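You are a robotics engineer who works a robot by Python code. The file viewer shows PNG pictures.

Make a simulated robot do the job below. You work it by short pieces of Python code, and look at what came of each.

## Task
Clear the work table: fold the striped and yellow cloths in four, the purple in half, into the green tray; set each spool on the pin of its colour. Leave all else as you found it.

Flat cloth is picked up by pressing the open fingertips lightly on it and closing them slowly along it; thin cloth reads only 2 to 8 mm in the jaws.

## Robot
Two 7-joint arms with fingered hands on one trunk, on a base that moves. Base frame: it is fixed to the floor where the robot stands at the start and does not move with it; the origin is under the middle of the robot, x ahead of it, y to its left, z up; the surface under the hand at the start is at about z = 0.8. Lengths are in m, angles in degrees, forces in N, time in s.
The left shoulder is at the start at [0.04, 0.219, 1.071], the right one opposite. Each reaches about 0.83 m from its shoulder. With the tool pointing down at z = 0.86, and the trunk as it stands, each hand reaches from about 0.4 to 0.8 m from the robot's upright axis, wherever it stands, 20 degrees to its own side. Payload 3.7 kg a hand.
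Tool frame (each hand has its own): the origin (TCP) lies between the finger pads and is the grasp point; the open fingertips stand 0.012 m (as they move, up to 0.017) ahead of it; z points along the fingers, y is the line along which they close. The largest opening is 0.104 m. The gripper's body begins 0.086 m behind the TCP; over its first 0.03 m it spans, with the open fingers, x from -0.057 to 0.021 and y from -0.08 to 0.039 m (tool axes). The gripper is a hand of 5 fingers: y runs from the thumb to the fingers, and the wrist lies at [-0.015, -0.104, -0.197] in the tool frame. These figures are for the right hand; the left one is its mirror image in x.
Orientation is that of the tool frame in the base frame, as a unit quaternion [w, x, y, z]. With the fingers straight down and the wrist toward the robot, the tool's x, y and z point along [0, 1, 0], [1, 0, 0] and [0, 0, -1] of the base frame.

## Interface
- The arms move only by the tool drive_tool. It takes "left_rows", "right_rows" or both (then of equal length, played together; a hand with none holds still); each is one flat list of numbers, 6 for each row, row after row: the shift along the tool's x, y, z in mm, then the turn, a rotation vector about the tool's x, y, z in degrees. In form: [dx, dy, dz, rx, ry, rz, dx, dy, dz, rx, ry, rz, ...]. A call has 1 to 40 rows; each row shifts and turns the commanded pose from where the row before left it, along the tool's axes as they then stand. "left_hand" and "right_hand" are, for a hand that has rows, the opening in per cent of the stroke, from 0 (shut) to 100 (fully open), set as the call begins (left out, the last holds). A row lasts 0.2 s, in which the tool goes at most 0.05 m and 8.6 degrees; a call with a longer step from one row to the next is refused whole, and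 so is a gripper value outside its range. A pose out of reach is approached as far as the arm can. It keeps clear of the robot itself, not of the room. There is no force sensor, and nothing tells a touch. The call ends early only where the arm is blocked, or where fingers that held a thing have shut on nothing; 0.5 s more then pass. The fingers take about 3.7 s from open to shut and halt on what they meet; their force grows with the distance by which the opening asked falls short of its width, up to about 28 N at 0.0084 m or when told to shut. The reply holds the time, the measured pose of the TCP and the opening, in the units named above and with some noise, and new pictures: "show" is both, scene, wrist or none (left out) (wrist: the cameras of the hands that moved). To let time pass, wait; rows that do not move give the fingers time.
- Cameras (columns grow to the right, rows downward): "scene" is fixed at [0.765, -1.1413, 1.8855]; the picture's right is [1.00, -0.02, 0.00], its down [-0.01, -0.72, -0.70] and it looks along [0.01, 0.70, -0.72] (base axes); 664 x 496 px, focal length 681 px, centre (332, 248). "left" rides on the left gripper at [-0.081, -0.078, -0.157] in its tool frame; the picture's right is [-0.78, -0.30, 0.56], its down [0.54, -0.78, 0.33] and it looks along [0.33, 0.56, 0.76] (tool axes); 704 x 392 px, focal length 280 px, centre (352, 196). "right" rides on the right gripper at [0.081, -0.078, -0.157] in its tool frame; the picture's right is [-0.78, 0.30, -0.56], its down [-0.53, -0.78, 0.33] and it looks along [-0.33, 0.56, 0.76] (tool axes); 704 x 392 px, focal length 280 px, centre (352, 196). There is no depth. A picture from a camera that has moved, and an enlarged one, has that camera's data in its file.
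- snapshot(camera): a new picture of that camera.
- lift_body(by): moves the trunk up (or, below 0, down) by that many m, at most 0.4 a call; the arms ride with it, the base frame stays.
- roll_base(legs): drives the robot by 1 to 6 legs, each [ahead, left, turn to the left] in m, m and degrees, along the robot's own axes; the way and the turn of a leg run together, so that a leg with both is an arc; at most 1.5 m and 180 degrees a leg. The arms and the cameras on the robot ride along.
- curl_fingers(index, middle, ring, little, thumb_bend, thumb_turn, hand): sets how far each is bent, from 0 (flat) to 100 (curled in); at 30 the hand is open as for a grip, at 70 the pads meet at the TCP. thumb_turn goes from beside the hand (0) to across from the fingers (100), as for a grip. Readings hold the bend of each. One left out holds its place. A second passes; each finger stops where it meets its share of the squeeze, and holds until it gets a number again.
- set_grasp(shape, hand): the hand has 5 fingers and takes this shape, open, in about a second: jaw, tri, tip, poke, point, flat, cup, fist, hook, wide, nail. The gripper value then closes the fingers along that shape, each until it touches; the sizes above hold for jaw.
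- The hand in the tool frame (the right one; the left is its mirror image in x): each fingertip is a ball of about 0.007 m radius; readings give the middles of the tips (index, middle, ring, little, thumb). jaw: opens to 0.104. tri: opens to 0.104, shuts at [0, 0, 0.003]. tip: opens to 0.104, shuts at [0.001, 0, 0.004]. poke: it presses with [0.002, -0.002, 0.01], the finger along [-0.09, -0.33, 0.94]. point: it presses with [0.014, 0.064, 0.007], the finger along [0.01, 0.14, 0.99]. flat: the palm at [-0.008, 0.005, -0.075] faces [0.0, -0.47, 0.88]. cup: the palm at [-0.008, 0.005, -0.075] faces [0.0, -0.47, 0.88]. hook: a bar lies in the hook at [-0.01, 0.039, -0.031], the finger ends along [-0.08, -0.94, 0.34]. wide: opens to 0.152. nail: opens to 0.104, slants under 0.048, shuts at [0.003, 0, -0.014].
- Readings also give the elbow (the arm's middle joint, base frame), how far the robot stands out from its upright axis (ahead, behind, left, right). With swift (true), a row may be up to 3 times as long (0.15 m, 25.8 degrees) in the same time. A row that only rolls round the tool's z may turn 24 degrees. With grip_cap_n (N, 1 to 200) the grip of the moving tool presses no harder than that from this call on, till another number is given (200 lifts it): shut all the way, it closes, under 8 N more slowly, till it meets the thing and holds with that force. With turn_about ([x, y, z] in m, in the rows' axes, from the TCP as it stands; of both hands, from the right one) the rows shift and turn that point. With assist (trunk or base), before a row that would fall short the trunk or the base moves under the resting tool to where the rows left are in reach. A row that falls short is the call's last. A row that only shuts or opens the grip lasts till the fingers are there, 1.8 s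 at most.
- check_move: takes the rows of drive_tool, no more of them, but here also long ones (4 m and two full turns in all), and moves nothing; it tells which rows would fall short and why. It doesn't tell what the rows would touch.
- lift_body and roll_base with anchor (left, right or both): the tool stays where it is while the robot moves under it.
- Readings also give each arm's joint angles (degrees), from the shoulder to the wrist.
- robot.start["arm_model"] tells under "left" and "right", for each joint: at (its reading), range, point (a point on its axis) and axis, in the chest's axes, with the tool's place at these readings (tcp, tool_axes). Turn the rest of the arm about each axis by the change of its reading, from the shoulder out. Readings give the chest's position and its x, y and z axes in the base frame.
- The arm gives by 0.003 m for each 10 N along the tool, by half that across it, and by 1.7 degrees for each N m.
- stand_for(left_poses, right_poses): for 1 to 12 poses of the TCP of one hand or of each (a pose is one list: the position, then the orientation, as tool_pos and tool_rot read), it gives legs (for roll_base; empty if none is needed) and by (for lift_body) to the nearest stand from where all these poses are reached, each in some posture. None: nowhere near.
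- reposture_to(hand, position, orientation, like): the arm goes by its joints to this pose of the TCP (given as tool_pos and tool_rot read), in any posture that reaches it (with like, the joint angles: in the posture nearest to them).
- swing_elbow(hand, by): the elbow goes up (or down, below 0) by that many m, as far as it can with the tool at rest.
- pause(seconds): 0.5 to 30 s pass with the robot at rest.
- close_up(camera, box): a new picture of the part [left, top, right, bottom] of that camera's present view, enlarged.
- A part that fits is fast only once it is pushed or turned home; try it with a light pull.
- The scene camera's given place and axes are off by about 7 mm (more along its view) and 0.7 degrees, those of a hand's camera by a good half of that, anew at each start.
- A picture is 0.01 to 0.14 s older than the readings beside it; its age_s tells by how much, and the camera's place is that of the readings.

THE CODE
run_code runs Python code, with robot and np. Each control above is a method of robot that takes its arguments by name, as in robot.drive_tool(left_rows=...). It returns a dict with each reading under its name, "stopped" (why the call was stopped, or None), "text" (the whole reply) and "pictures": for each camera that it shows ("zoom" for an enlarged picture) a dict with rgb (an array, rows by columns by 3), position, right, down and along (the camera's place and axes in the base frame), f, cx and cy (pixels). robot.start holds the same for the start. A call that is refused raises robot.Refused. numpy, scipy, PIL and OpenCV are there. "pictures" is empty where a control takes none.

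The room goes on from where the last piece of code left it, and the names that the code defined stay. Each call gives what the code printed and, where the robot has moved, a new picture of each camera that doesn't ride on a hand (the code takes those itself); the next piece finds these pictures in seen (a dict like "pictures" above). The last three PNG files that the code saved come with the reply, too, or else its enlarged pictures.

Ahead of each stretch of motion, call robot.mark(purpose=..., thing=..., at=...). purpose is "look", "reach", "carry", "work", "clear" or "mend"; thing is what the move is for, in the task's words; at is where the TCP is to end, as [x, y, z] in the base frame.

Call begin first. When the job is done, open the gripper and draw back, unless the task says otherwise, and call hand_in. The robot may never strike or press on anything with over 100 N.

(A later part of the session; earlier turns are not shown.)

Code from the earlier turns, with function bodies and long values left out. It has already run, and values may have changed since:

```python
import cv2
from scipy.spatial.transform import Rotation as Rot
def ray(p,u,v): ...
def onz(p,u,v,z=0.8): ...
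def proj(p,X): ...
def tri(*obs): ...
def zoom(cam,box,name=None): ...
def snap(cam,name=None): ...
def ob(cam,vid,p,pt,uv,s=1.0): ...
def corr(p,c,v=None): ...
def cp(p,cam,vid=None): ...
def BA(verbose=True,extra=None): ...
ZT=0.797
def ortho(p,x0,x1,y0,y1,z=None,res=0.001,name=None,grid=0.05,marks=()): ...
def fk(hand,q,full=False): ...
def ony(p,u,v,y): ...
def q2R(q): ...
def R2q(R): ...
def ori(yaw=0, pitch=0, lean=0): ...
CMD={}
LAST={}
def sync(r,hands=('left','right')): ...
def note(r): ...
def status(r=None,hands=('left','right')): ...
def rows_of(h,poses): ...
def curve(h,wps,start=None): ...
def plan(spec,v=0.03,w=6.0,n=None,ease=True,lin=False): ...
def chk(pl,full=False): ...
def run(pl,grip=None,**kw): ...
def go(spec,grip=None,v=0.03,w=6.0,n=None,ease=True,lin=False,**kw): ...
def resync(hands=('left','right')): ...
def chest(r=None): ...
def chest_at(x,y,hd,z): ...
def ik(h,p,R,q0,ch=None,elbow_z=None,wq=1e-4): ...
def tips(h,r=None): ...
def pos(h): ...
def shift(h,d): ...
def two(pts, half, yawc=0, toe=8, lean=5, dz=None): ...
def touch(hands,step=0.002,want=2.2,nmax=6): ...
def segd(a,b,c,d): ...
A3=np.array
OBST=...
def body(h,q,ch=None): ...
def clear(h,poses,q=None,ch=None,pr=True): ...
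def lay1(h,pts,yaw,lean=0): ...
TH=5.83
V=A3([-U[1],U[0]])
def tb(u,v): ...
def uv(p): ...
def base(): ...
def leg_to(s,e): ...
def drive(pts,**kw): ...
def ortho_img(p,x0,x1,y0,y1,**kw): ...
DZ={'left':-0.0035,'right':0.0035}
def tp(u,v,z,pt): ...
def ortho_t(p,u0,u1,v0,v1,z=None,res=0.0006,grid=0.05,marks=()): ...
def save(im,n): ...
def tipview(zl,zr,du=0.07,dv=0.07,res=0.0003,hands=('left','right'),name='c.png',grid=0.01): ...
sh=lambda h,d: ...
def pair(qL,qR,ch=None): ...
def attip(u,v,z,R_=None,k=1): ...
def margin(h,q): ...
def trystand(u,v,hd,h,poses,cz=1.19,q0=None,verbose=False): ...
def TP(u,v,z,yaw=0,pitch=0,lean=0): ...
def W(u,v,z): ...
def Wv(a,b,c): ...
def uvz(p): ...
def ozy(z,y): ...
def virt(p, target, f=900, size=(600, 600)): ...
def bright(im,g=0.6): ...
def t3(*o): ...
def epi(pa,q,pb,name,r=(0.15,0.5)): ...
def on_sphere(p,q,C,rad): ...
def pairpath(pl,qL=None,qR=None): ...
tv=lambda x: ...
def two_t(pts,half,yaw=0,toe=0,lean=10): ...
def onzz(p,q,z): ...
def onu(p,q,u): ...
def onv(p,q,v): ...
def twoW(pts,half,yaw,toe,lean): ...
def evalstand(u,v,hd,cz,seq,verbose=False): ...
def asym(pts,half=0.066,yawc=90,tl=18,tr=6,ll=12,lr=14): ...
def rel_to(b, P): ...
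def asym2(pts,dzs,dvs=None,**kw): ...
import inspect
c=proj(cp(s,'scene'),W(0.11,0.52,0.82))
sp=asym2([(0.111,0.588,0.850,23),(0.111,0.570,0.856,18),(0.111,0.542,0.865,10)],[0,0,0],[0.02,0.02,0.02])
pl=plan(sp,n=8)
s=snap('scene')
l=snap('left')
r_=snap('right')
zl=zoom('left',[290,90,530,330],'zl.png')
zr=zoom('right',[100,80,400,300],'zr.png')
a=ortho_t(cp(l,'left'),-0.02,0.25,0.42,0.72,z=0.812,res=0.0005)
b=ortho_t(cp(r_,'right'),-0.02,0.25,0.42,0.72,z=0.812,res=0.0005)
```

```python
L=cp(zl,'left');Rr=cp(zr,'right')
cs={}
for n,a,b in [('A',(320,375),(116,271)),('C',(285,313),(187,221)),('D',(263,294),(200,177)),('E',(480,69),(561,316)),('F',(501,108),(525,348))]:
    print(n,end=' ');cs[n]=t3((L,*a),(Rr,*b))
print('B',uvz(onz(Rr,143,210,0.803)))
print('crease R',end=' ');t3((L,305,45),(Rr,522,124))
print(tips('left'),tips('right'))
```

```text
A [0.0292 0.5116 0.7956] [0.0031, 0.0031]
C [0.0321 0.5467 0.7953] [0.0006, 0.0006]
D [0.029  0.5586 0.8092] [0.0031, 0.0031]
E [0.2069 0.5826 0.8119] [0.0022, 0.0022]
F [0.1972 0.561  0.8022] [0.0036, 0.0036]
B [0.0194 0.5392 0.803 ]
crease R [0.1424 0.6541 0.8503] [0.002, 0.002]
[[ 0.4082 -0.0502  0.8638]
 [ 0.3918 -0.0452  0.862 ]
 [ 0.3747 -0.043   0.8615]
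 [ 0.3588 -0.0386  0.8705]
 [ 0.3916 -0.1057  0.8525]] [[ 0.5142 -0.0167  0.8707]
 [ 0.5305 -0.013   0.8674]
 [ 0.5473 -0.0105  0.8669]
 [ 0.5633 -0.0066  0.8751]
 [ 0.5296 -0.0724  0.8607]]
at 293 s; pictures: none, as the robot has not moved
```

```python
import linecache
ks=[k for k in linecache.cache if 'site-packages' not in k and '/usr/' not in k]
print(len(ks),ks[:5],ks[-5:])
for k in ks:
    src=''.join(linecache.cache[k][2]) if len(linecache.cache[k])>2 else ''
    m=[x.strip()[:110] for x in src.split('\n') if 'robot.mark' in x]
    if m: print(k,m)
```

```text
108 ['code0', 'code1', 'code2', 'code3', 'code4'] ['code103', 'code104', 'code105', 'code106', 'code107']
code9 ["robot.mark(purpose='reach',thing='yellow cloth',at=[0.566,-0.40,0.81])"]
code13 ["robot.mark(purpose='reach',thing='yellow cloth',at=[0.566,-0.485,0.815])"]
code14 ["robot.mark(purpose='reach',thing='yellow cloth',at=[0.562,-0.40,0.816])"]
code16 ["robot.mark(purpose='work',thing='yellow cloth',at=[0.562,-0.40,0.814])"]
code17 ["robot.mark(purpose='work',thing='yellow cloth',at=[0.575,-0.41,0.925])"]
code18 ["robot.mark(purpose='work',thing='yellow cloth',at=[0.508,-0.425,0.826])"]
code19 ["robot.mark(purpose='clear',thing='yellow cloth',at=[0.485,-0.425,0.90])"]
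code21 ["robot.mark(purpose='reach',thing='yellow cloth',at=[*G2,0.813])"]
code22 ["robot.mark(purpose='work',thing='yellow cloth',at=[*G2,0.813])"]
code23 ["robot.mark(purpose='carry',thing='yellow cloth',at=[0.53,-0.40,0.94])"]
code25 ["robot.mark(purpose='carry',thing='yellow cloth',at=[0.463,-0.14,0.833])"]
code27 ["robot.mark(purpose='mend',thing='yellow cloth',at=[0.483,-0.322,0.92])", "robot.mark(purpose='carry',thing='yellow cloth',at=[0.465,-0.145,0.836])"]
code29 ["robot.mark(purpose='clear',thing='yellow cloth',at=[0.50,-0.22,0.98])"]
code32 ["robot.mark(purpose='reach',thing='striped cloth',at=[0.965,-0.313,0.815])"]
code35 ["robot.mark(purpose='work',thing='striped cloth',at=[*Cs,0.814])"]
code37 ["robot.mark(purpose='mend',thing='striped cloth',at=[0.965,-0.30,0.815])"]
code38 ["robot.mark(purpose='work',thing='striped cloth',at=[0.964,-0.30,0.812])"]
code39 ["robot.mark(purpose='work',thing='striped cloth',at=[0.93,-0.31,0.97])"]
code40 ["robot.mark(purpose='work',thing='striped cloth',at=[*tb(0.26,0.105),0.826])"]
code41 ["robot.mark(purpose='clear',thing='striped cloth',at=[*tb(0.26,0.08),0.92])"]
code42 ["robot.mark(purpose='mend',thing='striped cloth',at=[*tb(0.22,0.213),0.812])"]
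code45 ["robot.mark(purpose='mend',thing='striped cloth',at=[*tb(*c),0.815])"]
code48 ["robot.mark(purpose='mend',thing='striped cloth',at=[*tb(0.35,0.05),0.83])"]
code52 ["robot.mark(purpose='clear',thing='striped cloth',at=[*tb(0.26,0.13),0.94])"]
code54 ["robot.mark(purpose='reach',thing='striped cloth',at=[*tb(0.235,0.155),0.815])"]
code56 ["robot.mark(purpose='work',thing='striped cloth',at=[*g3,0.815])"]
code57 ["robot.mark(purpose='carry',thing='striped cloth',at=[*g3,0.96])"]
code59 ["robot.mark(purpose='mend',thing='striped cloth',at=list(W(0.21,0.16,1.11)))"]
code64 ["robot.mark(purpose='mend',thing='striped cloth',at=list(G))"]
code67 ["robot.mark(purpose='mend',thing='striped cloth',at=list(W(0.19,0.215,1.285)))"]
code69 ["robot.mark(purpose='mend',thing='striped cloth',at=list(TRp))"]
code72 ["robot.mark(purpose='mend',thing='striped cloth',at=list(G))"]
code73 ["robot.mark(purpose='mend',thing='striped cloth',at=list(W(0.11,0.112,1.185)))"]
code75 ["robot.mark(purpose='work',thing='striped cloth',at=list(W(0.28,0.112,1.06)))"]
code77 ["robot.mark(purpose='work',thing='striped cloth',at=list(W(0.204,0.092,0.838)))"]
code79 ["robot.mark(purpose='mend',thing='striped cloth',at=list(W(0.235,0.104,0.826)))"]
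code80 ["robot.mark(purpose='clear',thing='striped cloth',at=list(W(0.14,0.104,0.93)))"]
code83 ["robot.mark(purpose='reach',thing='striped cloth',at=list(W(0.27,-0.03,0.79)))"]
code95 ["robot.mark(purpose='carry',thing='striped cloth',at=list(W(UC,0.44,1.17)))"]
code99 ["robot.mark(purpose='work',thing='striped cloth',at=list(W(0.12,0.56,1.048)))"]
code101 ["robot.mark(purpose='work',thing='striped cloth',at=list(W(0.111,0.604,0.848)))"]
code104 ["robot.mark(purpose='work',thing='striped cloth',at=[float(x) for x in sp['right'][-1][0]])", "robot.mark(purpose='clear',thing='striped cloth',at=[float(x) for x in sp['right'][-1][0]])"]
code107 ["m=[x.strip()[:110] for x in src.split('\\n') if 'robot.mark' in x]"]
at 293 s; pictures: none, as the robot has not moved
```

```python
OR=ori(TH+96,0,-4)
sp={'left':[(W(0.03,0.50,0.90),ori(TH+74,8,12)),(W(-0.02,0.47,0.95),ori(TH+72,6,8)),(W(-0.07,0.46,0.99),ori(TH+68,5,4)),(W(-0.09,0.46,1.0),ori(TH+66,5,2))],
    'right':[(W(0.168,0.560,0.874),ori(TH+96,8,-12)),(W(0.135,0.585,0.872),ori(TH+96,3,-7)),(W(0.114,0.602,0.852),OR),(W(0.114,0.603,0.832),OR)]}
pl=plan(sp,v=0.022);chk(pl);pairpath(pl);clear('left',pl['left']);clear('right',pl['right']);print(len(pl['left']))
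```

```text
check: every row is in reach
left fingertips at the last pose, as now bent (base frame): [[0.284, -0.137, 0.999], [0.268, -0.131, 1.0], [0.252, -0.127, 1.002], [0.238, -0.12, 1.014], [0.26, -0.191, 0.994]]
right fingertips at the last pose, as now bent (base frame): [[0.446, 0.027, 0.829], [0.462, 0.031, 0.828], [0.479, 0.034, 0.831], [0.493, 0.039, 0.842], [0.464, -0.029, 0.83]]
pair (np.float64(0.039), 'cam', 'cam', 0) [  87.    5.  -88.  121.   51. -115.  119.] [  82.   31. -108.   68.  103.  -30.  -10.]
left min clearance (np.float64(0.179), 'palm', 'hub', 0) lowest 0.988 ik err 0.0 end q [  87.    5.  -88.  121.   51. -115.  119.] elbow [ 0.031 -0.04   1.173]
right min clearance (np.float64(0.062), 'palm', 'hub', 12) lowest 0.969 ik err 0.0 end q [  82.   31. -108.   68.  103.  -30.  -10.] elbow [ 0.527 -0.365  1.143]
13
at 293 s; pictures: scene
```

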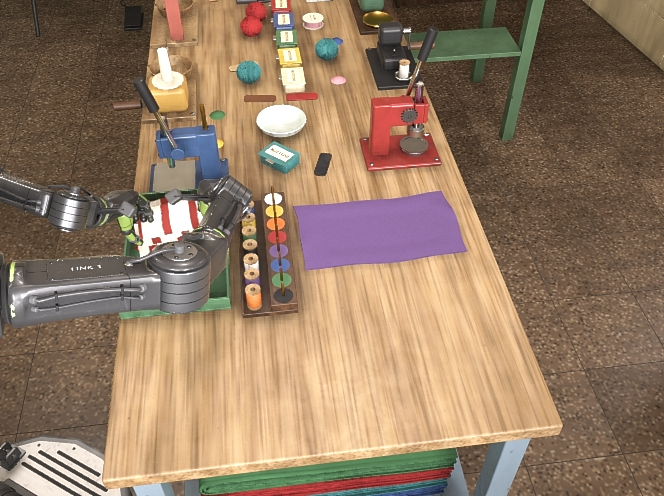

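```python
sp['left']=[(W(0.04,0.52,0.885),ori(TH+73,10,12)),(W(0.015,0.505,0.91),ori(TH+72,9,10)),(W(-0.005,0.495,0.93),ori(TH+70,8,8)),(W(-0.012,0.492,0.94),ori(TH+69,8,7))]
pl=plan(sp,v=0.022);pairpath(pl)
robot.mark(purpose='work',thing='striped cloth',at=[float(x) for x in W(0.110,0.577,0.826)])
r=run(pl,grip={'right':20});status()
touch(['right'],step=0.0025,want=1.0,nmax=5)
l=snap('left');r_=snap('right');save(np.hstack([l['rgb'],r_['rgb']]),'lr.png')
z=zoom('scene',[c[0]-80,c[1]-70,c[0]+80,c[1]+50],'z.png')
```

```text
pair (np.float64(0.03), 'palm', 'cam', 4) [  68.    1.  -84.  104.   24. -109.  105.] [  82.   31. -108.   68.  103.  -30.  -10.]
t 295.4 stopped None base [0.0479, -0.4664, 60.6] chest z 1.1891
  left [ 0.3429 -0.1235  0.9405] err mm [-1.8 -0.9  0.5] deg [-0.   0.1  0.1] w 0.043 bend [53.0, 53.0, 53.0, 53.0, 55.0, 100.0] 
     q [68.2, 1.0, -84.1, 104.4, 23.7, -109.9, 105.0] elbow [0.037, -0.071, 1.0739]
  right [0.4571 0.0014 0.8348] err mm [-1.7  0.7  2.8] deg [ 0.   0.2 -0.2] w 0.0192 bend [63.0, 62.0, 63.0, 62.0, 63.0, 100.0] 
     q [83.5, 30.8, -110.4, 68.7, 103.6, -29.2, -8.7] elbow [0.5259, -0.365, 1.1511]
at 296 s; pictures: scene, lr.png, z.png
```

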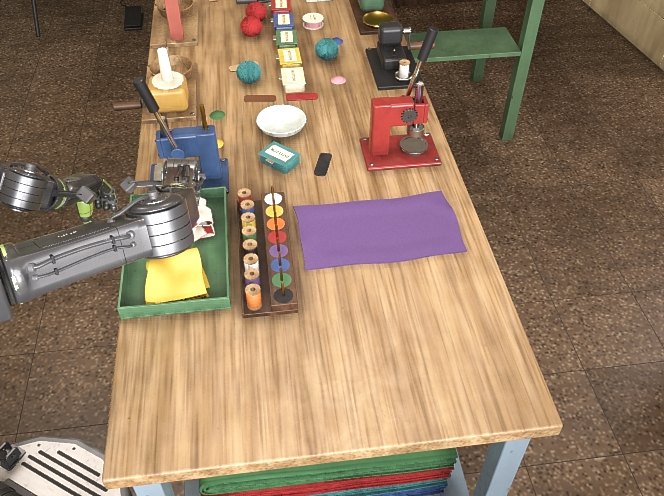

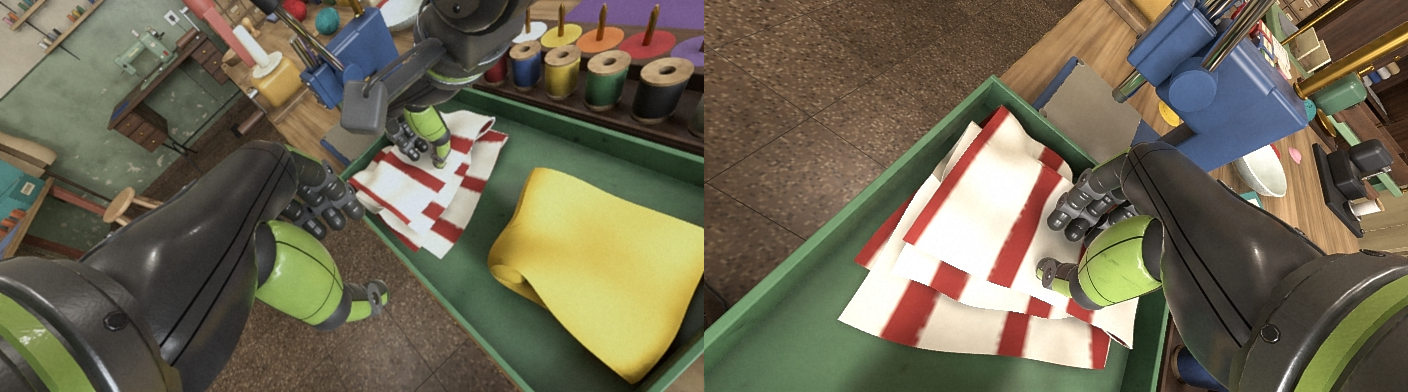

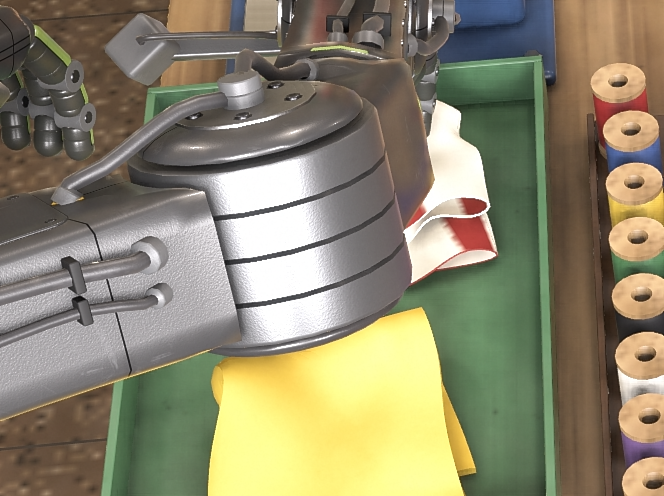

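```python
q=robot.snapshot(camera='left');print([k for k in q if k!='text'][:40])
if 'right_tool_pos' in q: print((A3(q['right_tool_pos'])-CMD['right'][0])*1000,q['right_bend'])
zl=zoom('left',[330,90,530,270],'zl.png')
```

```text
['stopped', 'taken', 'pictures']
at 296 s; pictures: zl.png
```

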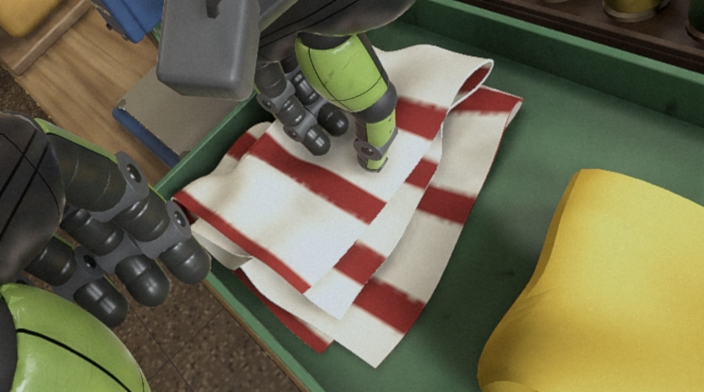

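```python
r=go({'right':[shift('right',[0,0,-0.003])]},n=2);print(((pos('right')-CMD['right'][0])*1000).round(1),CMD['right'][0],r['right_bend'])
touch(['right'],step=0.002,want=1.4,nmax=4);status(hands=['right'])
zl=zoom('left',[330,90,530,270],'zl.png')
```

```text
[-2.2  1.2  4. ] [0.4588 0.0007 0.829 ] [62.0, 62.0, 62.0, 62.0, 63.0, 100.0]
t 296.3 stopped None base [0.0479, -0.4663, 60.6] chest z 1.1891
  right [0.4566 0.0019 0.833 ] err mm [-2.2  1.2  4. ] deg [ 0.3  0.1 -0.1] w 0.0192 bend [62.0, 62.0, 62.0, 62.0, 63.0, 100.0] 
     q [83.2, 30.7, -110.3, 68.6, 103.5, -28.9, -8.9] elbow [0.5251, -0.3641, 1.149]
at 297 s; pictures: scene, zl.png
```

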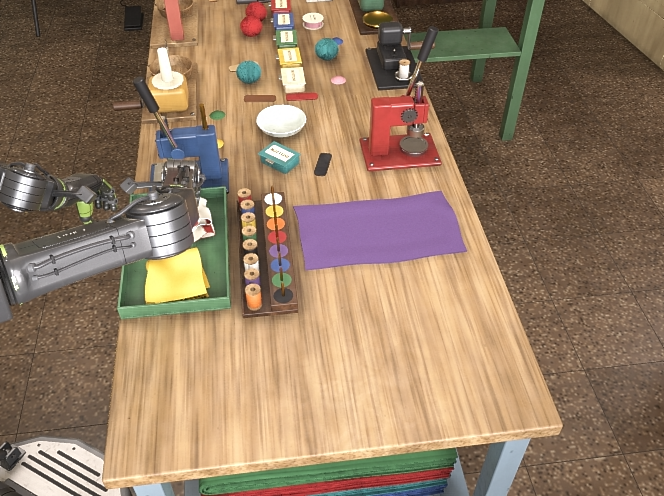

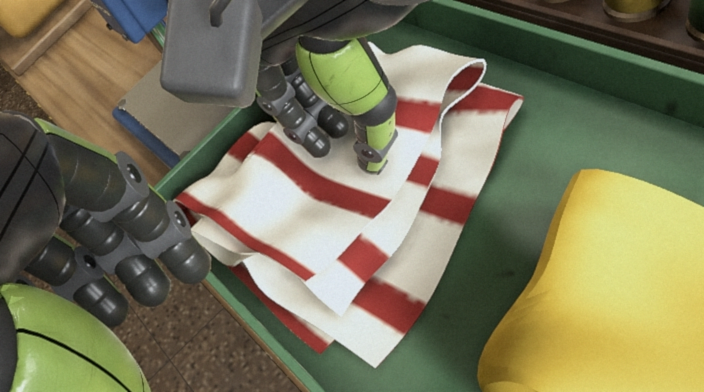

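```python
r=go({'right':[(W(0.113,0.599,0.832),OR),(W(0.110,0.587,0.831),OR)]},n=4);status(hands=['right'])
zl=zoom('left',[330,90,530,270],'zl.png');r_=snap('right','b.png')
```

```text
t 297.9 stopped None base [0.048, -0.4663, 60.6] chest z 1.1891
  right [ 0.4549 -0.0163  0.8319] err mm [-1.5 -0.6  0.9] deg [-0.1  0.1 -0.2] w 0.0192 bend [62.0, 62.0, 61.0, 62.0, 63.0, 100.0] 
     q [84.5, 33.5, -112.4, 73.9, 100.2, -27.4, -4.6] elbow [0.5339, -0.377, 1.156]
at 298 s; pictures: scene, zl.png, b.png
```

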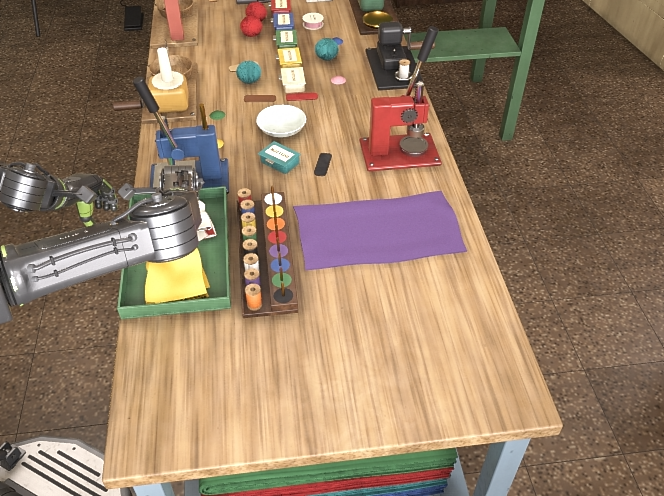

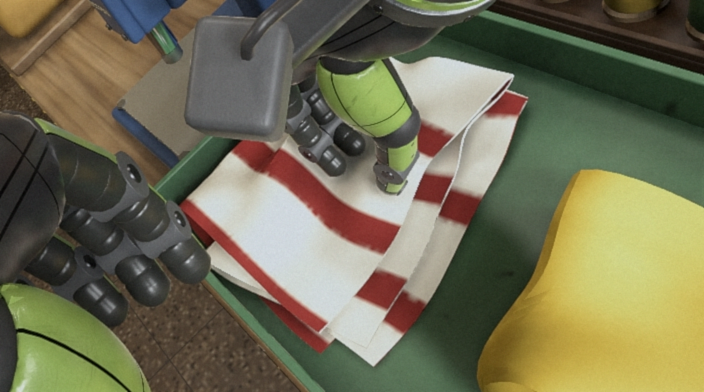

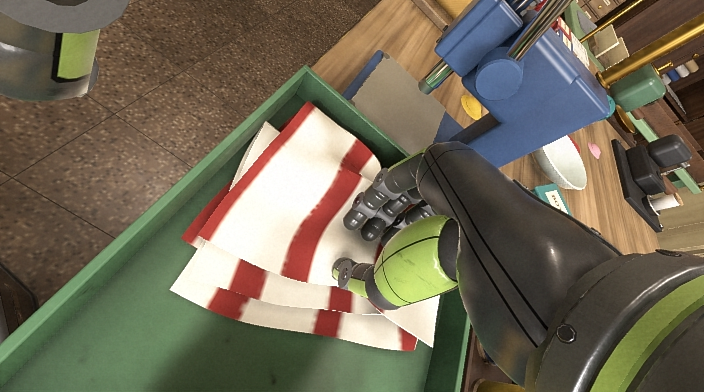

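```python
r=go({'right':[(W(0.108,0.575,0.8295),OR)]},n=3)
robot.mark(purpose='clear',thing='striped cloth',at=[float(x) for x in W(0.16,0.50,0.96)])
r=go({'right':[(W(0.108,0.574,0.85),OR),(W(0.125,0.55,0.91),ori(TH+92,2,-4)),(W(0.16,0.50,0.96),ori(TH+84,4,-4))]},v=0.025,grip={'right':50});status()
zl=zoom('left',[330,90,530,270],'zl.png');r_=snap('right','b.png')
```

```text
t 301.4 stopped None base [0.0479, -0.4663, 60.6] chest z 1.1886
  left [ 0.3432 -0.1235  0.9405] err mm [-1.5 -0.9  0.5] deg [-0.   0.1  0.1] w 0.043 bend [53.0, 53.0, 53.0, 53.0, 55.0, 100.0] 
     q [68.2, 1.1, -84.0, 104.6, 23.7, -109.9, 104.9] elbow [0.0358, -0.07, 1.073]
  right [ 0.514  -0.0982  0.9607] err mm [-1.  -1.1  0.7] deg [-0.1 -0.1  0.1] w 0.0504 bend [50.0, 50.0, 50.0, 50.0, 51.0, 100.0] 
     q [105.5, 56.0, -118.2, 99.7, 87.6, -33.1, 18.3] elbow [0.5739, -0.497, 1.232]
at 301 s; pictures: scene, zl.png, b.png
```

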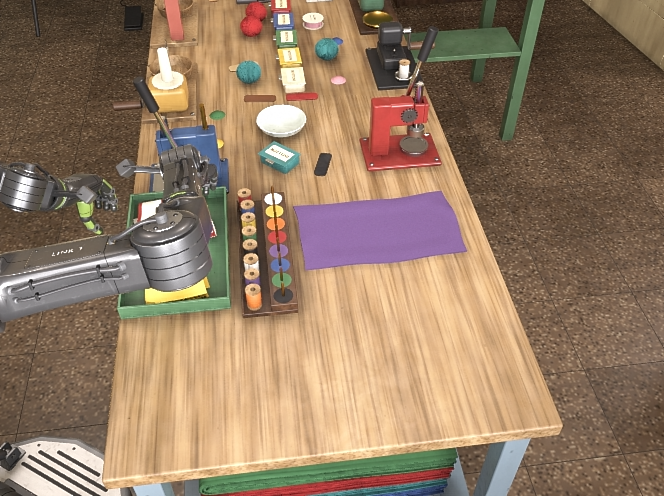

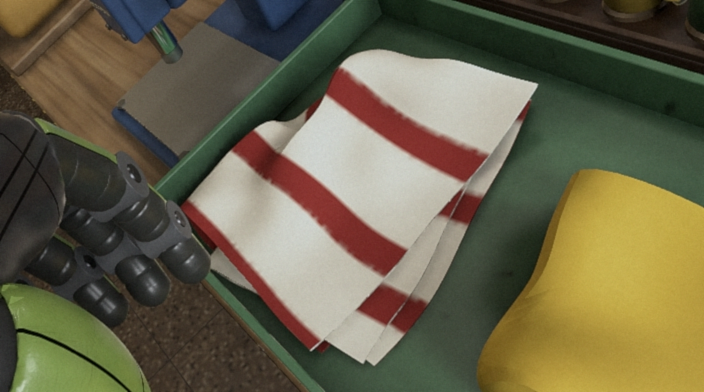

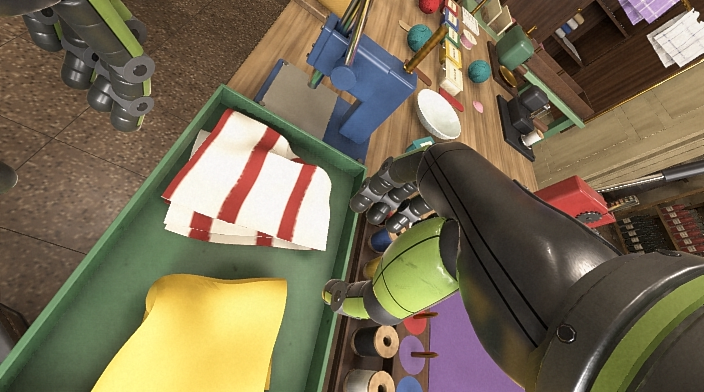

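```python
s=snap('scene');S=cp(s,'scene')
zp=cp(zoom('scene',[285,160,485,310],'a.png'),'scene')
zq=cp(zoom('scene',[340,15,500,180],'b.png'),'scene')
print('shelf leg',uvz(onz(S,510,138,0)),'wall',uvz(onz(S,582,2,0)),uvz(onz(S,663,68,0)),'table leg',uvz(onz(S,500,490,0.45)))
print('table corner',uvz(onz(S,562,427,0.798)))
save(ortho_t(zp,0.33,0.80,0.38,0.70,z=0.80,res=0.0005,grid=0.05),'o.png')
print(LAST['stands out'],robot.start['arm_model']['left'].keys() if isinstance(robot.start['arm_model']['left'],dict) else '')
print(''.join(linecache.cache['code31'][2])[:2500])
```

```text
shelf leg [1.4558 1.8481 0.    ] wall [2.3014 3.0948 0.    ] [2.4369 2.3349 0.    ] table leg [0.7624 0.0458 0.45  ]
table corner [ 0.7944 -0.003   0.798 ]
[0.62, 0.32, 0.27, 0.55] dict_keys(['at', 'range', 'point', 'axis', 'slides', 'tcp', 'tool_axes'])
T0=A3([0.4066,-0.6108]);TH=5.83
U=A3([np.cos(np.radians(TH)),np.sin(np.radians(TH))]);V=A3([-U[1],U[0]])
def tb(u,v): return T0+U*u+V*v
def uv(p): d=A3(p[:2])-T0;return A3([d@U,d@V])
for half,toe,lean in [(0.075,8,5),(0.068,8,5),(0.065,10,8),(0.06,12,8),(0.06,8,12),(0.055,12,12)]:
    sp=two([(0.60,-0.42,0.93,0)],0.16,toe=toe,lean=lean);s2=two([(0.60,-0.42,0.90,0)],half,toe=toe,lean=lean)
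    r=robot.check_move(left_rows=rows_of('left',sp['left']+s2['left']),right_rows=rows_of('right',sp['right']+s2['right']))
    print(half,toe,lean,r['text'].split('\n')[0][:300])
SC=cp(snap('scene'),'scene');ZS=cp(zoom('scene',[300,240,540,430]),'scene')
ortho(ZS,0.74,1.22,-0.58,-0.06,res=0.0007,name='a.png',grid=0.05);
at 301 s; pictures: a.png, b.png, o.png
```

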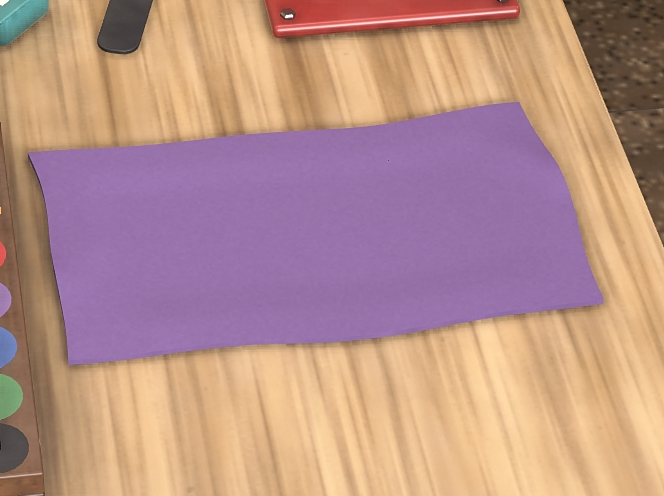

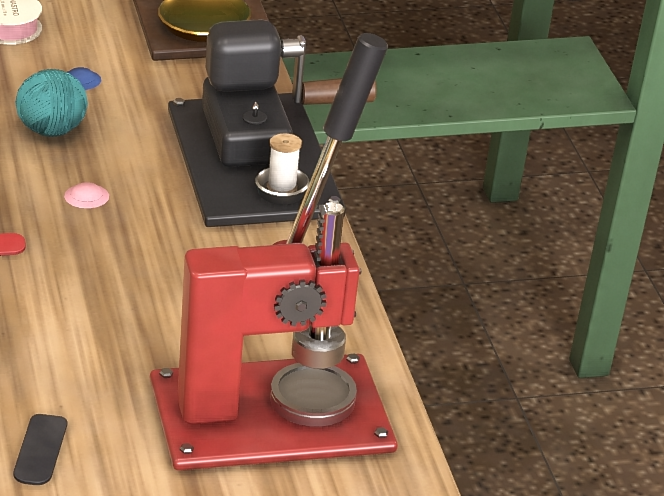

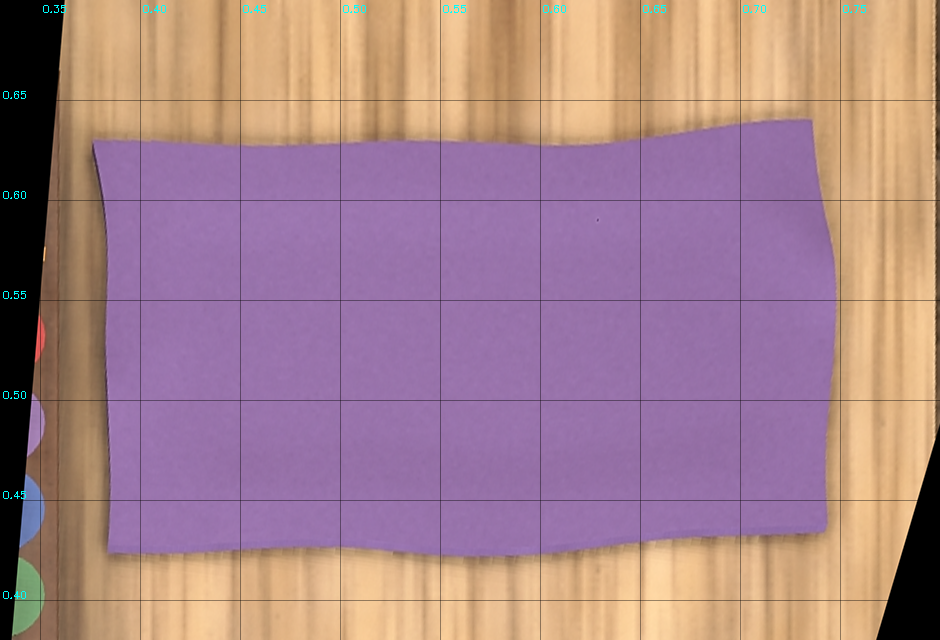

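```python
for px in [(176,462),(398,444),(366,355),(151,368)]: print(uvz(onz(zq,*px,0.81)).round(3))
vc=uv(onz(zq,313,392,0.825));print('anvil',vc)
for n,px,dv in [('head top',(230,248),0),('ram top',(332,207),0),('lever top',(372,42),0.045),('lever low',(290,245),0.045),('head right',(360,270),0),('gear',(300,303),-0.03)]:
    print(n,uvz(onv(zq,*px,vc[1]+dv)).round(3))
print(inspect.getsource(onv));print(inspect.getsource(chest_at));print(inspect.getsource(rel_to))
```

```text
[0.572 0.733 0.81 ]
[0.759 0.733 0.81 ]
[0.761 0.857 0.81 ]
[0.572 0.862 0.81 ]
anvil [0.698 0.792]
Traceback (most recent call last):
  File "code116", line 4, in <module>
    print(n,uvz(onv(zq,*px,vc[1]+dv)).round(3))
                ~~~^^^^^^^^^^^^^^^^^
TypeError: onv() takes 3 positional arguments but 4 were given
at 301 s; pictures: none, as the robot has not moved
```

```python
def onV(p,x,y,v):
    o,d=ray(p,x,y);t=(v-uv(o)[1])/(d[:2]@V);return o+d*t
for n,px,dv in [('head top',(230,248),-0.02),('ram top',(332,207),0),('lever top',(372,42),0.045),('lever low',(290,245),0.045),('head right',(360,270),0),('gear',(300,303),-0.03)]:
    print(n,uvz(onV(zq,*px,vc[1]+dv)).round(3))
```

```text
head top [0.613 0.772 0.987]
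ram top [0.696 0.792 1.004]
lever top [0.726 0.837 1.117]
lever low [0.678 0.837 0.942]
head right [0.725 0.792 0.944]
gear [0.67  0.762 0.938]
at 301 s; pictures: none, as the robot has not moved
```

```python
OBST['redpress']=(W(0.61,0.792,0.82),W(0.61,0.792,0.96),0.04)
OBST['redhead']=(W(0.61,0.792,0.955),W(0.705,0.792,0.95),0.04)
OBST['redram']=(W(0.696,0.792,0.85),W(0.696,0.792,1.0),0.018)
OBST['redlever']=(W(0.678,0.837,0.94),W(0.726,0.837,1.117),0.018)
print(LAST['chest position'],LAST['robot x, y, heading'])
PY=181.7;HF=0.073;TOE=12;LEAN=5
seq=twoW([(0.562,0.528,0.95,0),(0.562,0.528,0.815,0),(0.562,0.528,0.92,0),(0.58,0.528,1.03,0)],HF,PY,TOE,LEAN)
for cz in (1.19,1.12,1.07):
  for (u,v,hd) in [(1.145,0.53,180),(1.145,0.47,180),(1.145,0.42,172),(1.145,0.45,175)]:
    print(cz,u,v,hd,evalstand(u,v,hd,cz,seq))
print('tray')
seq2=twoW([(-0.02,0.51,1.0,0),(0.08,0.51,0.97,-4),(0.14,0.51,0.91,-10),(0.19,0.51,0.865,-15)],HF,0,TOE,LEAN)
for cz in (1.19,1.12):
  for (u,v,hd) in [(-0.45,0.51,0),(-0.50,0.51,0),(-0.47,0.45,5),(-0.47,0.40,10)]:
    print(cz,u,v,hd,evalstand(u,v,hd,cz,seq2))
```

```text
[0.0539, -0.4622, 1.1886] [0.0479, -0.4663, 60.6]
1.19 1.145 0.53 180 (np.float64(0.0), 37, 42, np.float64(-0.018), np.float64(-0.002))
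1.19 1.145 0.47 180 (np.float64(0.0), 35, 45, np.float64(0.002), np.float64(-0.002))
1.19 1.145 0.42 172 (np.float64(0.0), 31, 48, np.float64(0.028), np.float64(-0.002))
1.19 1.145 0.45 175 (np.float64(0.0), 33, 46, np.float64(0.017), np.float64(-0.002))
1.12 1.145 0.53 180 (np.float64(0.0), 30, 36, np.float64(-0.023), np.float64(-0.002))
1.12 1.145 0.47 180 (np.float64(0.0), 29, 38, np.float64(-0.003), np.float64(-0.002))
1.12 1.145 0.42 172 (np.float64(0.0), 25, 41, np.float64(0.017), np.float64(-0.002))
1.12 1.145 0.45 175 (np.float64(0.0), 27, 40, np.float64(0.009), np.float64(-0.002))
1.07 1.145 0.53 180 (np.float64(0.0), 25, 32, np.float64(-0.021), np.float64(-0.002))
1.07 1.145 0.47 180 (np.float64(0.0), 25, 33, np.float64(-0.008), np.float64(-0.002))
1.07 1.145 0.42 172 (np.float64(0.0), 21, 36, np.float64(0.008), np.float64(-0.002))
1.07 1.145 0.45 175 (np.float64(0.0), 23, 35, np.float64(-0.001), np.float64(-0.002))
tray
1.19 -0.45 0.51 0 (np.float64(0.0), 17, 17, np.float64(-0.012), np.float64(-0.017))
1.19 -0.5 0.51 0 (np.float64(0.0178), 6, 6, np.float64(0.011), np.float64(-0.013))
1.19 -0.47 0.45 5 (np.float64(0.0006), 6, 22, np.float64(0.013), np.float64(-0.017))
1.19 -0.47 0.4 10 (np.float64(0.0177), 6, 24, np.float64(0.022), np.float64(-0.014))
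1.12 -0.45 0.51 0 (np.float64(0.0), 19, 19, np.float64(-0.015), np.float64(-0.017))
1.12 -0.5 0.51 0 (np.float64(0.0088), 6, 6, np.float64(0.008), np.float64(-0.015))
1.12 -0.47 0.45 5 (np.float64(0.0), 25, 24, np.float64(0.01), np.float64(-0.017))
1.12 -0.47 0.4 10 (np.float64(0.0089), 6, 21, np.float64(0.02), np.float64(-0.017))
at 301 s; pictures: none, as the robot has not moved
```

```python
def ridge(pts,half=0.073,yaw=0,toe=12,lean=5,p0=0):
    a=np.radians(yaw);lv=Wv(-np.sin(a),np.cos(a),0);out={'left':[],'right':[]}
    for u,v,z,pt in pts:
        Rp=Rot.from_rotvec(-np.radians(pt)*lv)
        for h,s in(('left',1),('right',-1)):
            out[h].append((W(u,v,z+DZ[h])+s*half*lv,Rp*ori(TH+yaw-s*toe,p0,s*lean)))
    return out
print(ridge([(0,0,1,10)],toe=0,lean=0)['left'][0][1].as_quat(),ori(TH,10,0).as_quat())
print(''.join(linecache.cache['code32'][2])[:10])
for half,toe,lean in [(0.073,12,5),(0.075,14,5),(0.073,15,6),(0.078,12,5)]:
    P=rel_to((1.145,0.42,172),ridge([(0.562,0.528,1.0,0)],0.16,PY,toe,lean));P2=rel_to((1.145,0.42,172),ridge([(0.562,0.528,0.97,0)],half,PY,toe,lean))
    r=robot.check_move(left_rows=rows_of('left',P['left']+P2['left']),right_rows=rows_of('right',P['right']+P2['right']))
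    print(half,toe,lean,r['text'].split('\n')[0][:300],evalstand(1.145,0.42,172,1.19,ridge([(0.562,0.528,0.97,0)],half,PY,toe,lean)))
seq=ridge([(0.562,0.528,0.95,0),(0.562,0.528,0.815,0),(0.562,0.528,0.92,0),(0.58,0.528,1.03,0)],0.075,PY,14,5)
for (u,v,hd) in [(1.14,0.42,172),(1.14,0.38,170),(1.14,0.34,165),(1.14,0.36,160),(1.14,0.30,160)]:
    print(u,v,hd,evalstand(u,v,hd,1.19,seq))
for vv in (0.51,0.48):
  seq2=ridge([(-0.02,vv,1.0,0),(0.08,vv,0.97,-3),(0.14,vv,0.91,-7),(0.19,vv,0.865,-10)],0.075,0,14,5)
  for (u,v,hd) in [(-0.42,0.40,10),(-0.42,0.35,15),(-0.40,0.30,20),(-0.40,0.35,20),(-0.43,0.43,5)]:
    print(vv,u,v,hd,evalstand(u,v,hd,1.19,seq2))
```

```text
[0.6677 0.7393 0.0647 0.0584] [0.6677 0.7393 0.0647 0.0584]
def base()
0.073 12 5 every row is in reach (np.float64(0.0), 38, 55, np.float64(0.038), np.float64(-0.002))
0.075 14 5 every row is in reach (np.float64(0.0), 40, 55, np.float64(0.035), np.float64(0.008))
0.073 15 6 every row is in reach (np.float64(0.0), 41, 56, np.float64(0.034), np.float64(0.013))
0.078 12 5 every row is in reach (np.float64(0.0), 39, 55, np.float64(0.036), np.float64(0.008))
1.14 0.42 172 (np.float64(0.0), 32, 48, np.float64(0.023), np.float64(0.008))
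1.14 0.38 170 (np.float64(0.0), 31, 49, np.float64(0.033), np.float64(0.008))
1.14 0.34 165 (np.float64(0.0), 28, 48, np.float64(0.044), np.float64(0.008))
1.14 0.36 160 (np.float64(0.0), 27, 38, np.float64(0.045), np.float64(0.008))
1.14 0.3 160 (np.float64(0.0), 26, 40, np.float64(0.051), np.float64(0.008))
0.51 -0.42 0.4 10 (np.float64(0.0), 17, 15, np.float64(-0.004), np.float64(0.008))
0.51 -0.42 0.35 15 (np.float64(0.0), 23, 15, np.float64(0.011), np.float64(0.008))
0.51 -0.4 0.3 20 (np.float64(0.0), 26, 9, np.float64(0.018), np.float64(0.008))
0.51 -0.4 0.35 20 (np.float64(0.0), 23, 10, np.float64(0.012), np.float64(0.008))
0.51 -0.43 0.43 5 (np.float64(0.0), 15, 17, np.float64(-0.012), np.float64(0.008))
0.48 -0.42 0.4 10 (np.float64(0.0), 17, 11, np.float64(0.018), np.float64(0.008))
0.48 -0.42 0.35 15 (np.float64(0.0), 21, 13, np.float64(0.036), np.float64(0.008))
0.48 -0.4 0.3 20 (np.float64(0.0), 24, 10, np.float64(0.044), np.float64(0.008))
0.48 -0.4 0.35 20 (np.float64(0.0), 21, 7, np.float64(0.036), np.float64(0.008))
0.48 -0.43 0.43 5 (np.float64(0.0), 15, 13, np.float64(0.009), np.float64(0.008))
at 301 s; pictures: scene
```

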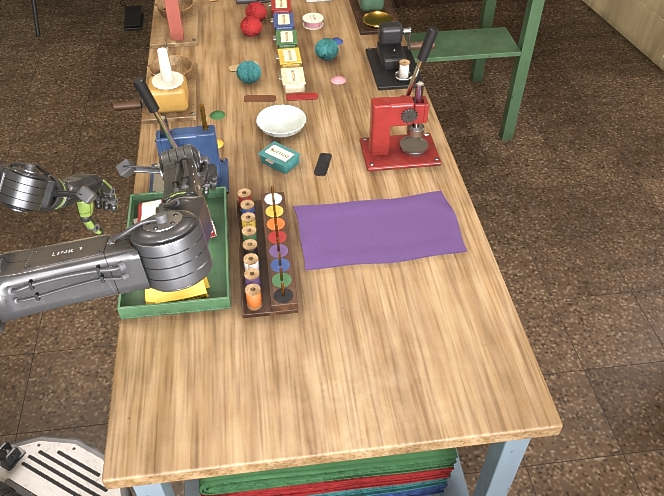

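```python
FS=(1.14,0.32,163)
P=rel_to(FS,ridge([(0.675,0.47,0.985,3)],0.10,170,10,4))
for h in P: print(h,uvz(P[h][0][0]).round(3))
pl=plan(P,v=0.03);chk(pl);qL,qR=pairpath(pl);clear('left',pl['left']);clear('right',pl['right']);print(len(pl['left']))
def arcpts(s,e,n=20):
    a,b,th=leg_to(s,e);out=[];p=A3(s[:2],float);hd=s[2]
    for i in range(n):
        m=np.radians(hd+th/n/2);p=p+A3([a*np.cos(m)-b*np.sin(m),a*np.sin(m)+b*np.cos(m)])/n;hd+=th/n;out.append((p.copy(),hd))
    return out
def tdist(p):
    u,v=uv(p);return np.hypot(max(-u,u-0.794,0),max(-v,0))
def B_(u,v,hd): return [*tb(u,v),TH+hd]
def showpath(pts,s=None):
    s=base() if s is None else s
    for e in pts:
        a=arcpts(s,e);d=[tdist(p) for p,_ in a];print(leg_to(s,e),'min/max table dist',round(min(d),3),round(max(d),3),'min y',round(min(p[1] for p,_ in a),2));s=e
route=[B_(-0.30,-0.30,72),B_(0.88,-0.44,112),B_(1.20,-0.14,145),B_(*FS)];showpath(route)
route=[B_(-0.32,-0.34,70),B_(1.10,-0.36,125),B_(*FS)];showpath(route)
```

```text
left [-0.142  0.622  0.982]
right [0.034 0.528 0.988]
check: every row is in reach
left fingertips at the last pose, as now bent (base frame): [[0.222, 0.014, 0.98], [0.208, 0.024, 0.98], [0.193, 0.032, 0.982], [0.182, 0.042, 0.993], [0.185, -0.032, 0.977]]
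right fingertips at the last pose, as now bent (base frame): [[0.387, -0.049, 0.987], [0.403, -0.053, 0.986], [0.42, -0.057, 0.988], [0.436, -0.059, 1.0], [0.378, -0.116, 0.984]]
pair (np.float64(0.025), 'cam', 'cam', 3) [ 72.  40. -73. 122.  43. -87.  74.] [ 107.   43. -113.  116.   59.  -52.   71.]
left min clearance (np.float64(0.197), 'palm', 'lever', 4) lowest 1.016 ik err 0.0 end q [ 72.  40. -73. 122.  43. -87.  74.] elbow [-0.161 -0.014  1.118]
right min clearance (np.float64(0.166), 'palm', 'lever', 7) lowest 1.094 ik err 0.0 end q [ 107.   43. -113.  116.   59.  -52.   71.] elbow [ 0.555 -0.43   1.253]
8
[-0.412, -0.2538, 17.23] min/max table dist 0.343 0.424 min y -0.94
[-0.1848, -1.1986, 40.0] min/max table dist 0.396 0.486 min y -1.05
[0.0361, -0.4433, 33.0] min/max table dist 0.411 0.443 min y -0.95
[0.2566, -0.3887, 18.0] min/max table dist 0.346 0.423 min y -0.6
[-0.452, -0.2615, 15.23] min/max table dist 0.344 0.467 min y -0.98
[-0.2133, -1.4607, 55.0] min/max table dist 0.445 0.524 min y -1.1
[0.3742, -0.5843, 38.0] min/max table dist 0.346 0.457 min y -0.82
at 301 s; pictures: scene
```

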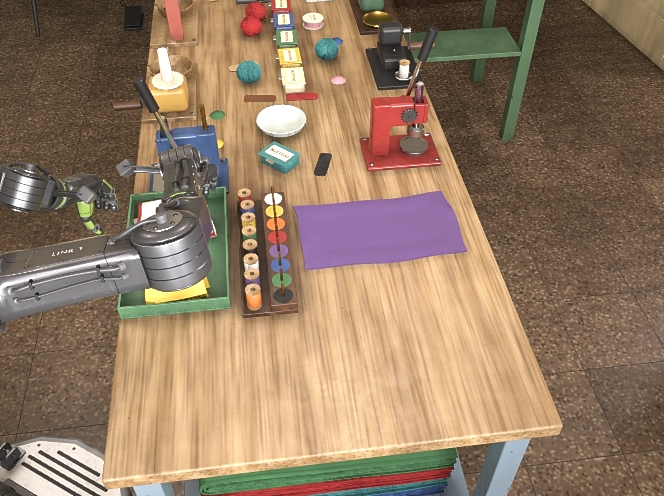

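```python
route=[B_(-0.31,-0.31,72),B_(1.10,-0.32,125),B_(*FS)];showpath(route)
robot.mark(purpose='reach',thing='purple cloth',at=[float(x) for x in W(0.562,0.528,0.815)])
r=run(pl,grip={'left':72,'right':72})
r=drive(route);status();print(uv(base()),base()[2]-TH,r['stands out'])
l=snap('left');r_=snap('right');save(np.hstack([l['rgb'],r_['rgb']]),'lr.png')
zt=zoom('scene',[100,170,310,330],'z.png')
```

```text
[-0.4254, -0.2493, 17.23] min/max table dist 0.344 0.438 min y -0.95
[-0.2263, -1.444, 53.0] min/max table dist 0.41 0.481 min y -1.06
[0.3502, -0.5513, 38.0] min/max table dist 0.346 0.43 min y -0.79
[[-0.4254, -0.2493, 17.23], [-0.2263, -1.444, 53.0], [0.3502, -0.5513, 38.0]]
t 317.6 stopped None base [1.5487, -0.1744, 167.1] chest z 1.1897
  left [ 1.07   -0.1604  0.9819] err mm [0. 0. 0.] deg [0. 0. 0.] w 0.0731 bend [41.0, 41.0, 41.0, 42.0, 43.0, 99.0] 
     q [72.5, 39.8, -73.4, 122.9, 43.1, -88.2, 75.1] elbow [1.18, -0.5079, 1.119]
  right [1.0901 0.0389 0.9891] err mm [0. 0. 0.] deg [0. 0. 0.] w 0.0766 bend [41.0, 41.0, 41.0, 41.0, 40.0, 99.0] 
     q [108.5, 42.8, -114.3, 116.6, 59.1, -51.5, 72.2] elbow [1.3761, 0.297, 1.2603]
[1.1805 0.3181] 161.26999999999998 [0.57, 0.32, 0.47, 0.5]
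at 318 s; pictures: scene, lr.png, z.png
```

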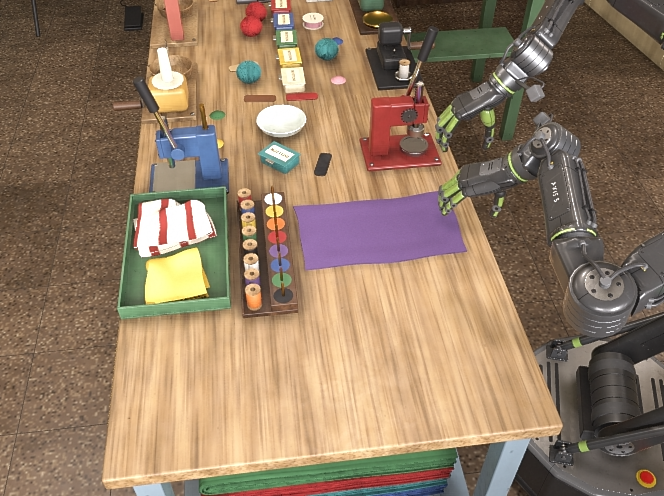

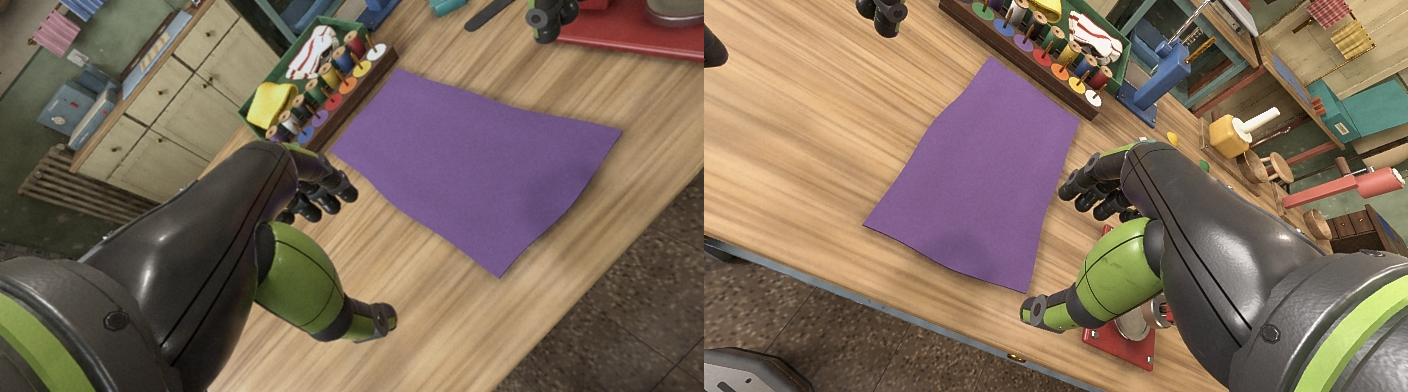

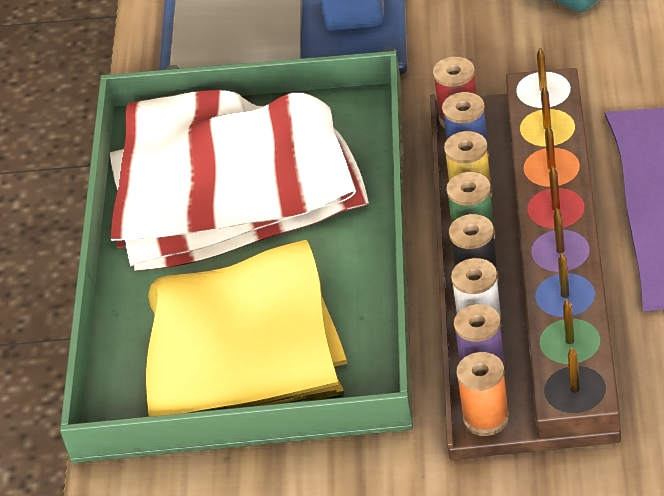

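```python
def purple_mask(rgb):
    r,g,b=[rgb[...,i].astype(int) for i in range(3)]
    m=((b>g+18)&(r>g+5)).astype(np.uint8);m=cv2.morphologyEx(m,cv2.MORPH_OPEN,np.ones((3,3),np.uint8))
    n,lab,st,_=cv2.connectedComponentsWithStats(m);return (lab==1+np.argmax(st[1:,4])).astype(np.uint8)
def outline(p,z):
    m=purple_mask(p['rgb']);cn=max(cv2.findContours(m,cv2.RETR_EXTERNAL,cv2.CHAIN_APPROX_NONE)[0],key=len)[:,0]+0.5
    return A3([uv(onz(p,x,y,z)) for x,y in cn])
def corners(o):
    return A3([o[np.argmax(o@A3(d))] for d in [(-1,1),(1,1),(1,-1),(-1,-1)]])
zl=cp(zoom('left',[310,50,640,290]),'left');zr=cp(zoom('right',[130,40,410,310]),'right')
for n,p,z in [('scene',zp,0.803),('left',zl,0.7995),('right',zr,0.8065)]:
    cs_=corners(outline(p,z));print(n,cs_.round(4).tolist(),'centre',cs_.mean(0).round(4),'len',np.linalg.norm(cs_[1]-cs_[0]).round(4),np.linalg.norm(cs_[2]-cs_[3]).round(4))
a=ortho_t(zl,0.33,0.80,0.38,0.70,z=0.7995,res=0.0007);b=ortho_t(zr,0.33,0.80,0.38,0.70,z=0.8065,res=0.0007);save(np.hstack([a,b]),'o.png')
```

```text
scene [[0.3778, 0.6267], [0.7334, 0.6366], [0.7407, 0.4325], [0.384, 0.4214]] centre [0.559  0.5293] len 0.3557 0.3568
left [[0.3766, 0.6291], [0.7334, 0.6396], [0.7413, 0.4376], [0.3829, 0.4321]] centre [0.5585 0.5346] len 0.3569 0.3584
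right [[0.375, 0.6362], [0.7295, 0.641], [0.7355, 0.4431], [0.3782, 0.4384]] centre [0.5546 0.5397] len 0.3546 0.3573
at 318 s; pictures: o.png
```

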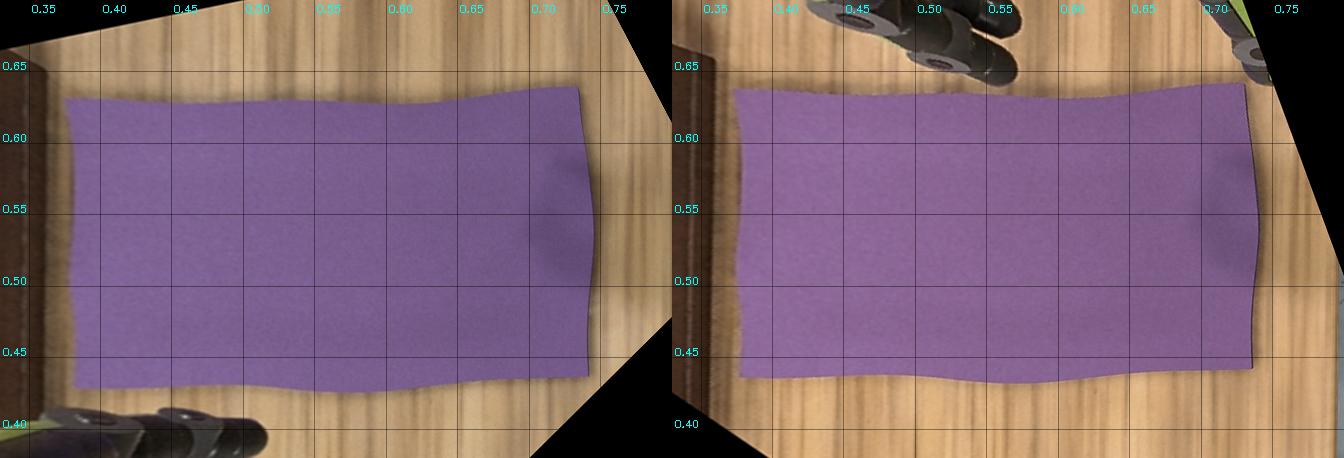

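```python
def pr(pts,half=0.074,toe=14,lean=4.5,p0=0.3):
    sp=ridge(pts,half,PY,toe,lean,p0)
    sp['right']=[(p+Wv(-0.002,0.004,0),R) for p,R in sp['right']]
    return sp
sp=pr([(0.60,0.515,0.93,1),(0.564,0.530,0.87,0),(0.562,0.531,0.823,0)])
pl=plan(sp,v=0.028);chk(pl);qL,qR=pairpath(pl);clear('left',pl['left']);clear('right',pl['right']);print(len(pl['left']))
for h in sp: print(h,[uvz(x).round(4).tolist() for x in sp[h][-1][0]+sp[h][-1][1].apply(A3(LAST[h+'_fingertips']))])
```

```text
check: every row is in reach
left fingertips at the last pose, as now bent (base frame): [[0.877, -0.088, 0.817], [0.876, -0.105, 0.816], [0.873, -0.122, 0.818], [0.87, -0.138, 0.831], [0.966, -0.104, 0.817]]
right fingertips at the last pose, as now bent (base frame): [[0.861, 0.029, 0.823], [0.854, 0.045, 0.822], [0.847, 0.061, 0.823], [0.841, 0.075, 0.837], [0.942, 0.068, 0.823]]
pair (np.float64(0.006), 'cam', 'cam', 7) [ 64.  18. -79.  68.  34. -61.  68.] [ 75.   9. -95.  30. 106. -39. -21.]
left min clearance (np.float64(0.221), 'cam', 'redhead', 12) lowest 0.957 ik err 0.0 end q [ 64.  18. -79.  68.  34. -61.  68.] elbow [ 1.171 -0.39   1.059]
right min clearance (np.float64(0.051), 'fore', 'redhead', 12) lowest 0.964 ik err 0.0 end q [ 75.   9. -95.  30. 106. -39. -21.] elbow [1.267 0.145 1.106]
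13
left [[0.5213, 0.4726, 0.8162], [0.5185, 0.4561, 0.8145], [0.5137, 0.4387, 0.8176], [0.5095, 0.4245, 0.8296], [0.6086, 0.4478, 0.8167]]
right [[0.5171, 0.5914, 0.8235], [0.5119, 0.607, 0.8217], [0.506, 0.6239, 0.8231], [0.5021, 0.6395, 0.8376], [0.6022, 0.6214, 0.8224]]
at 318 s; pictures: scene
```

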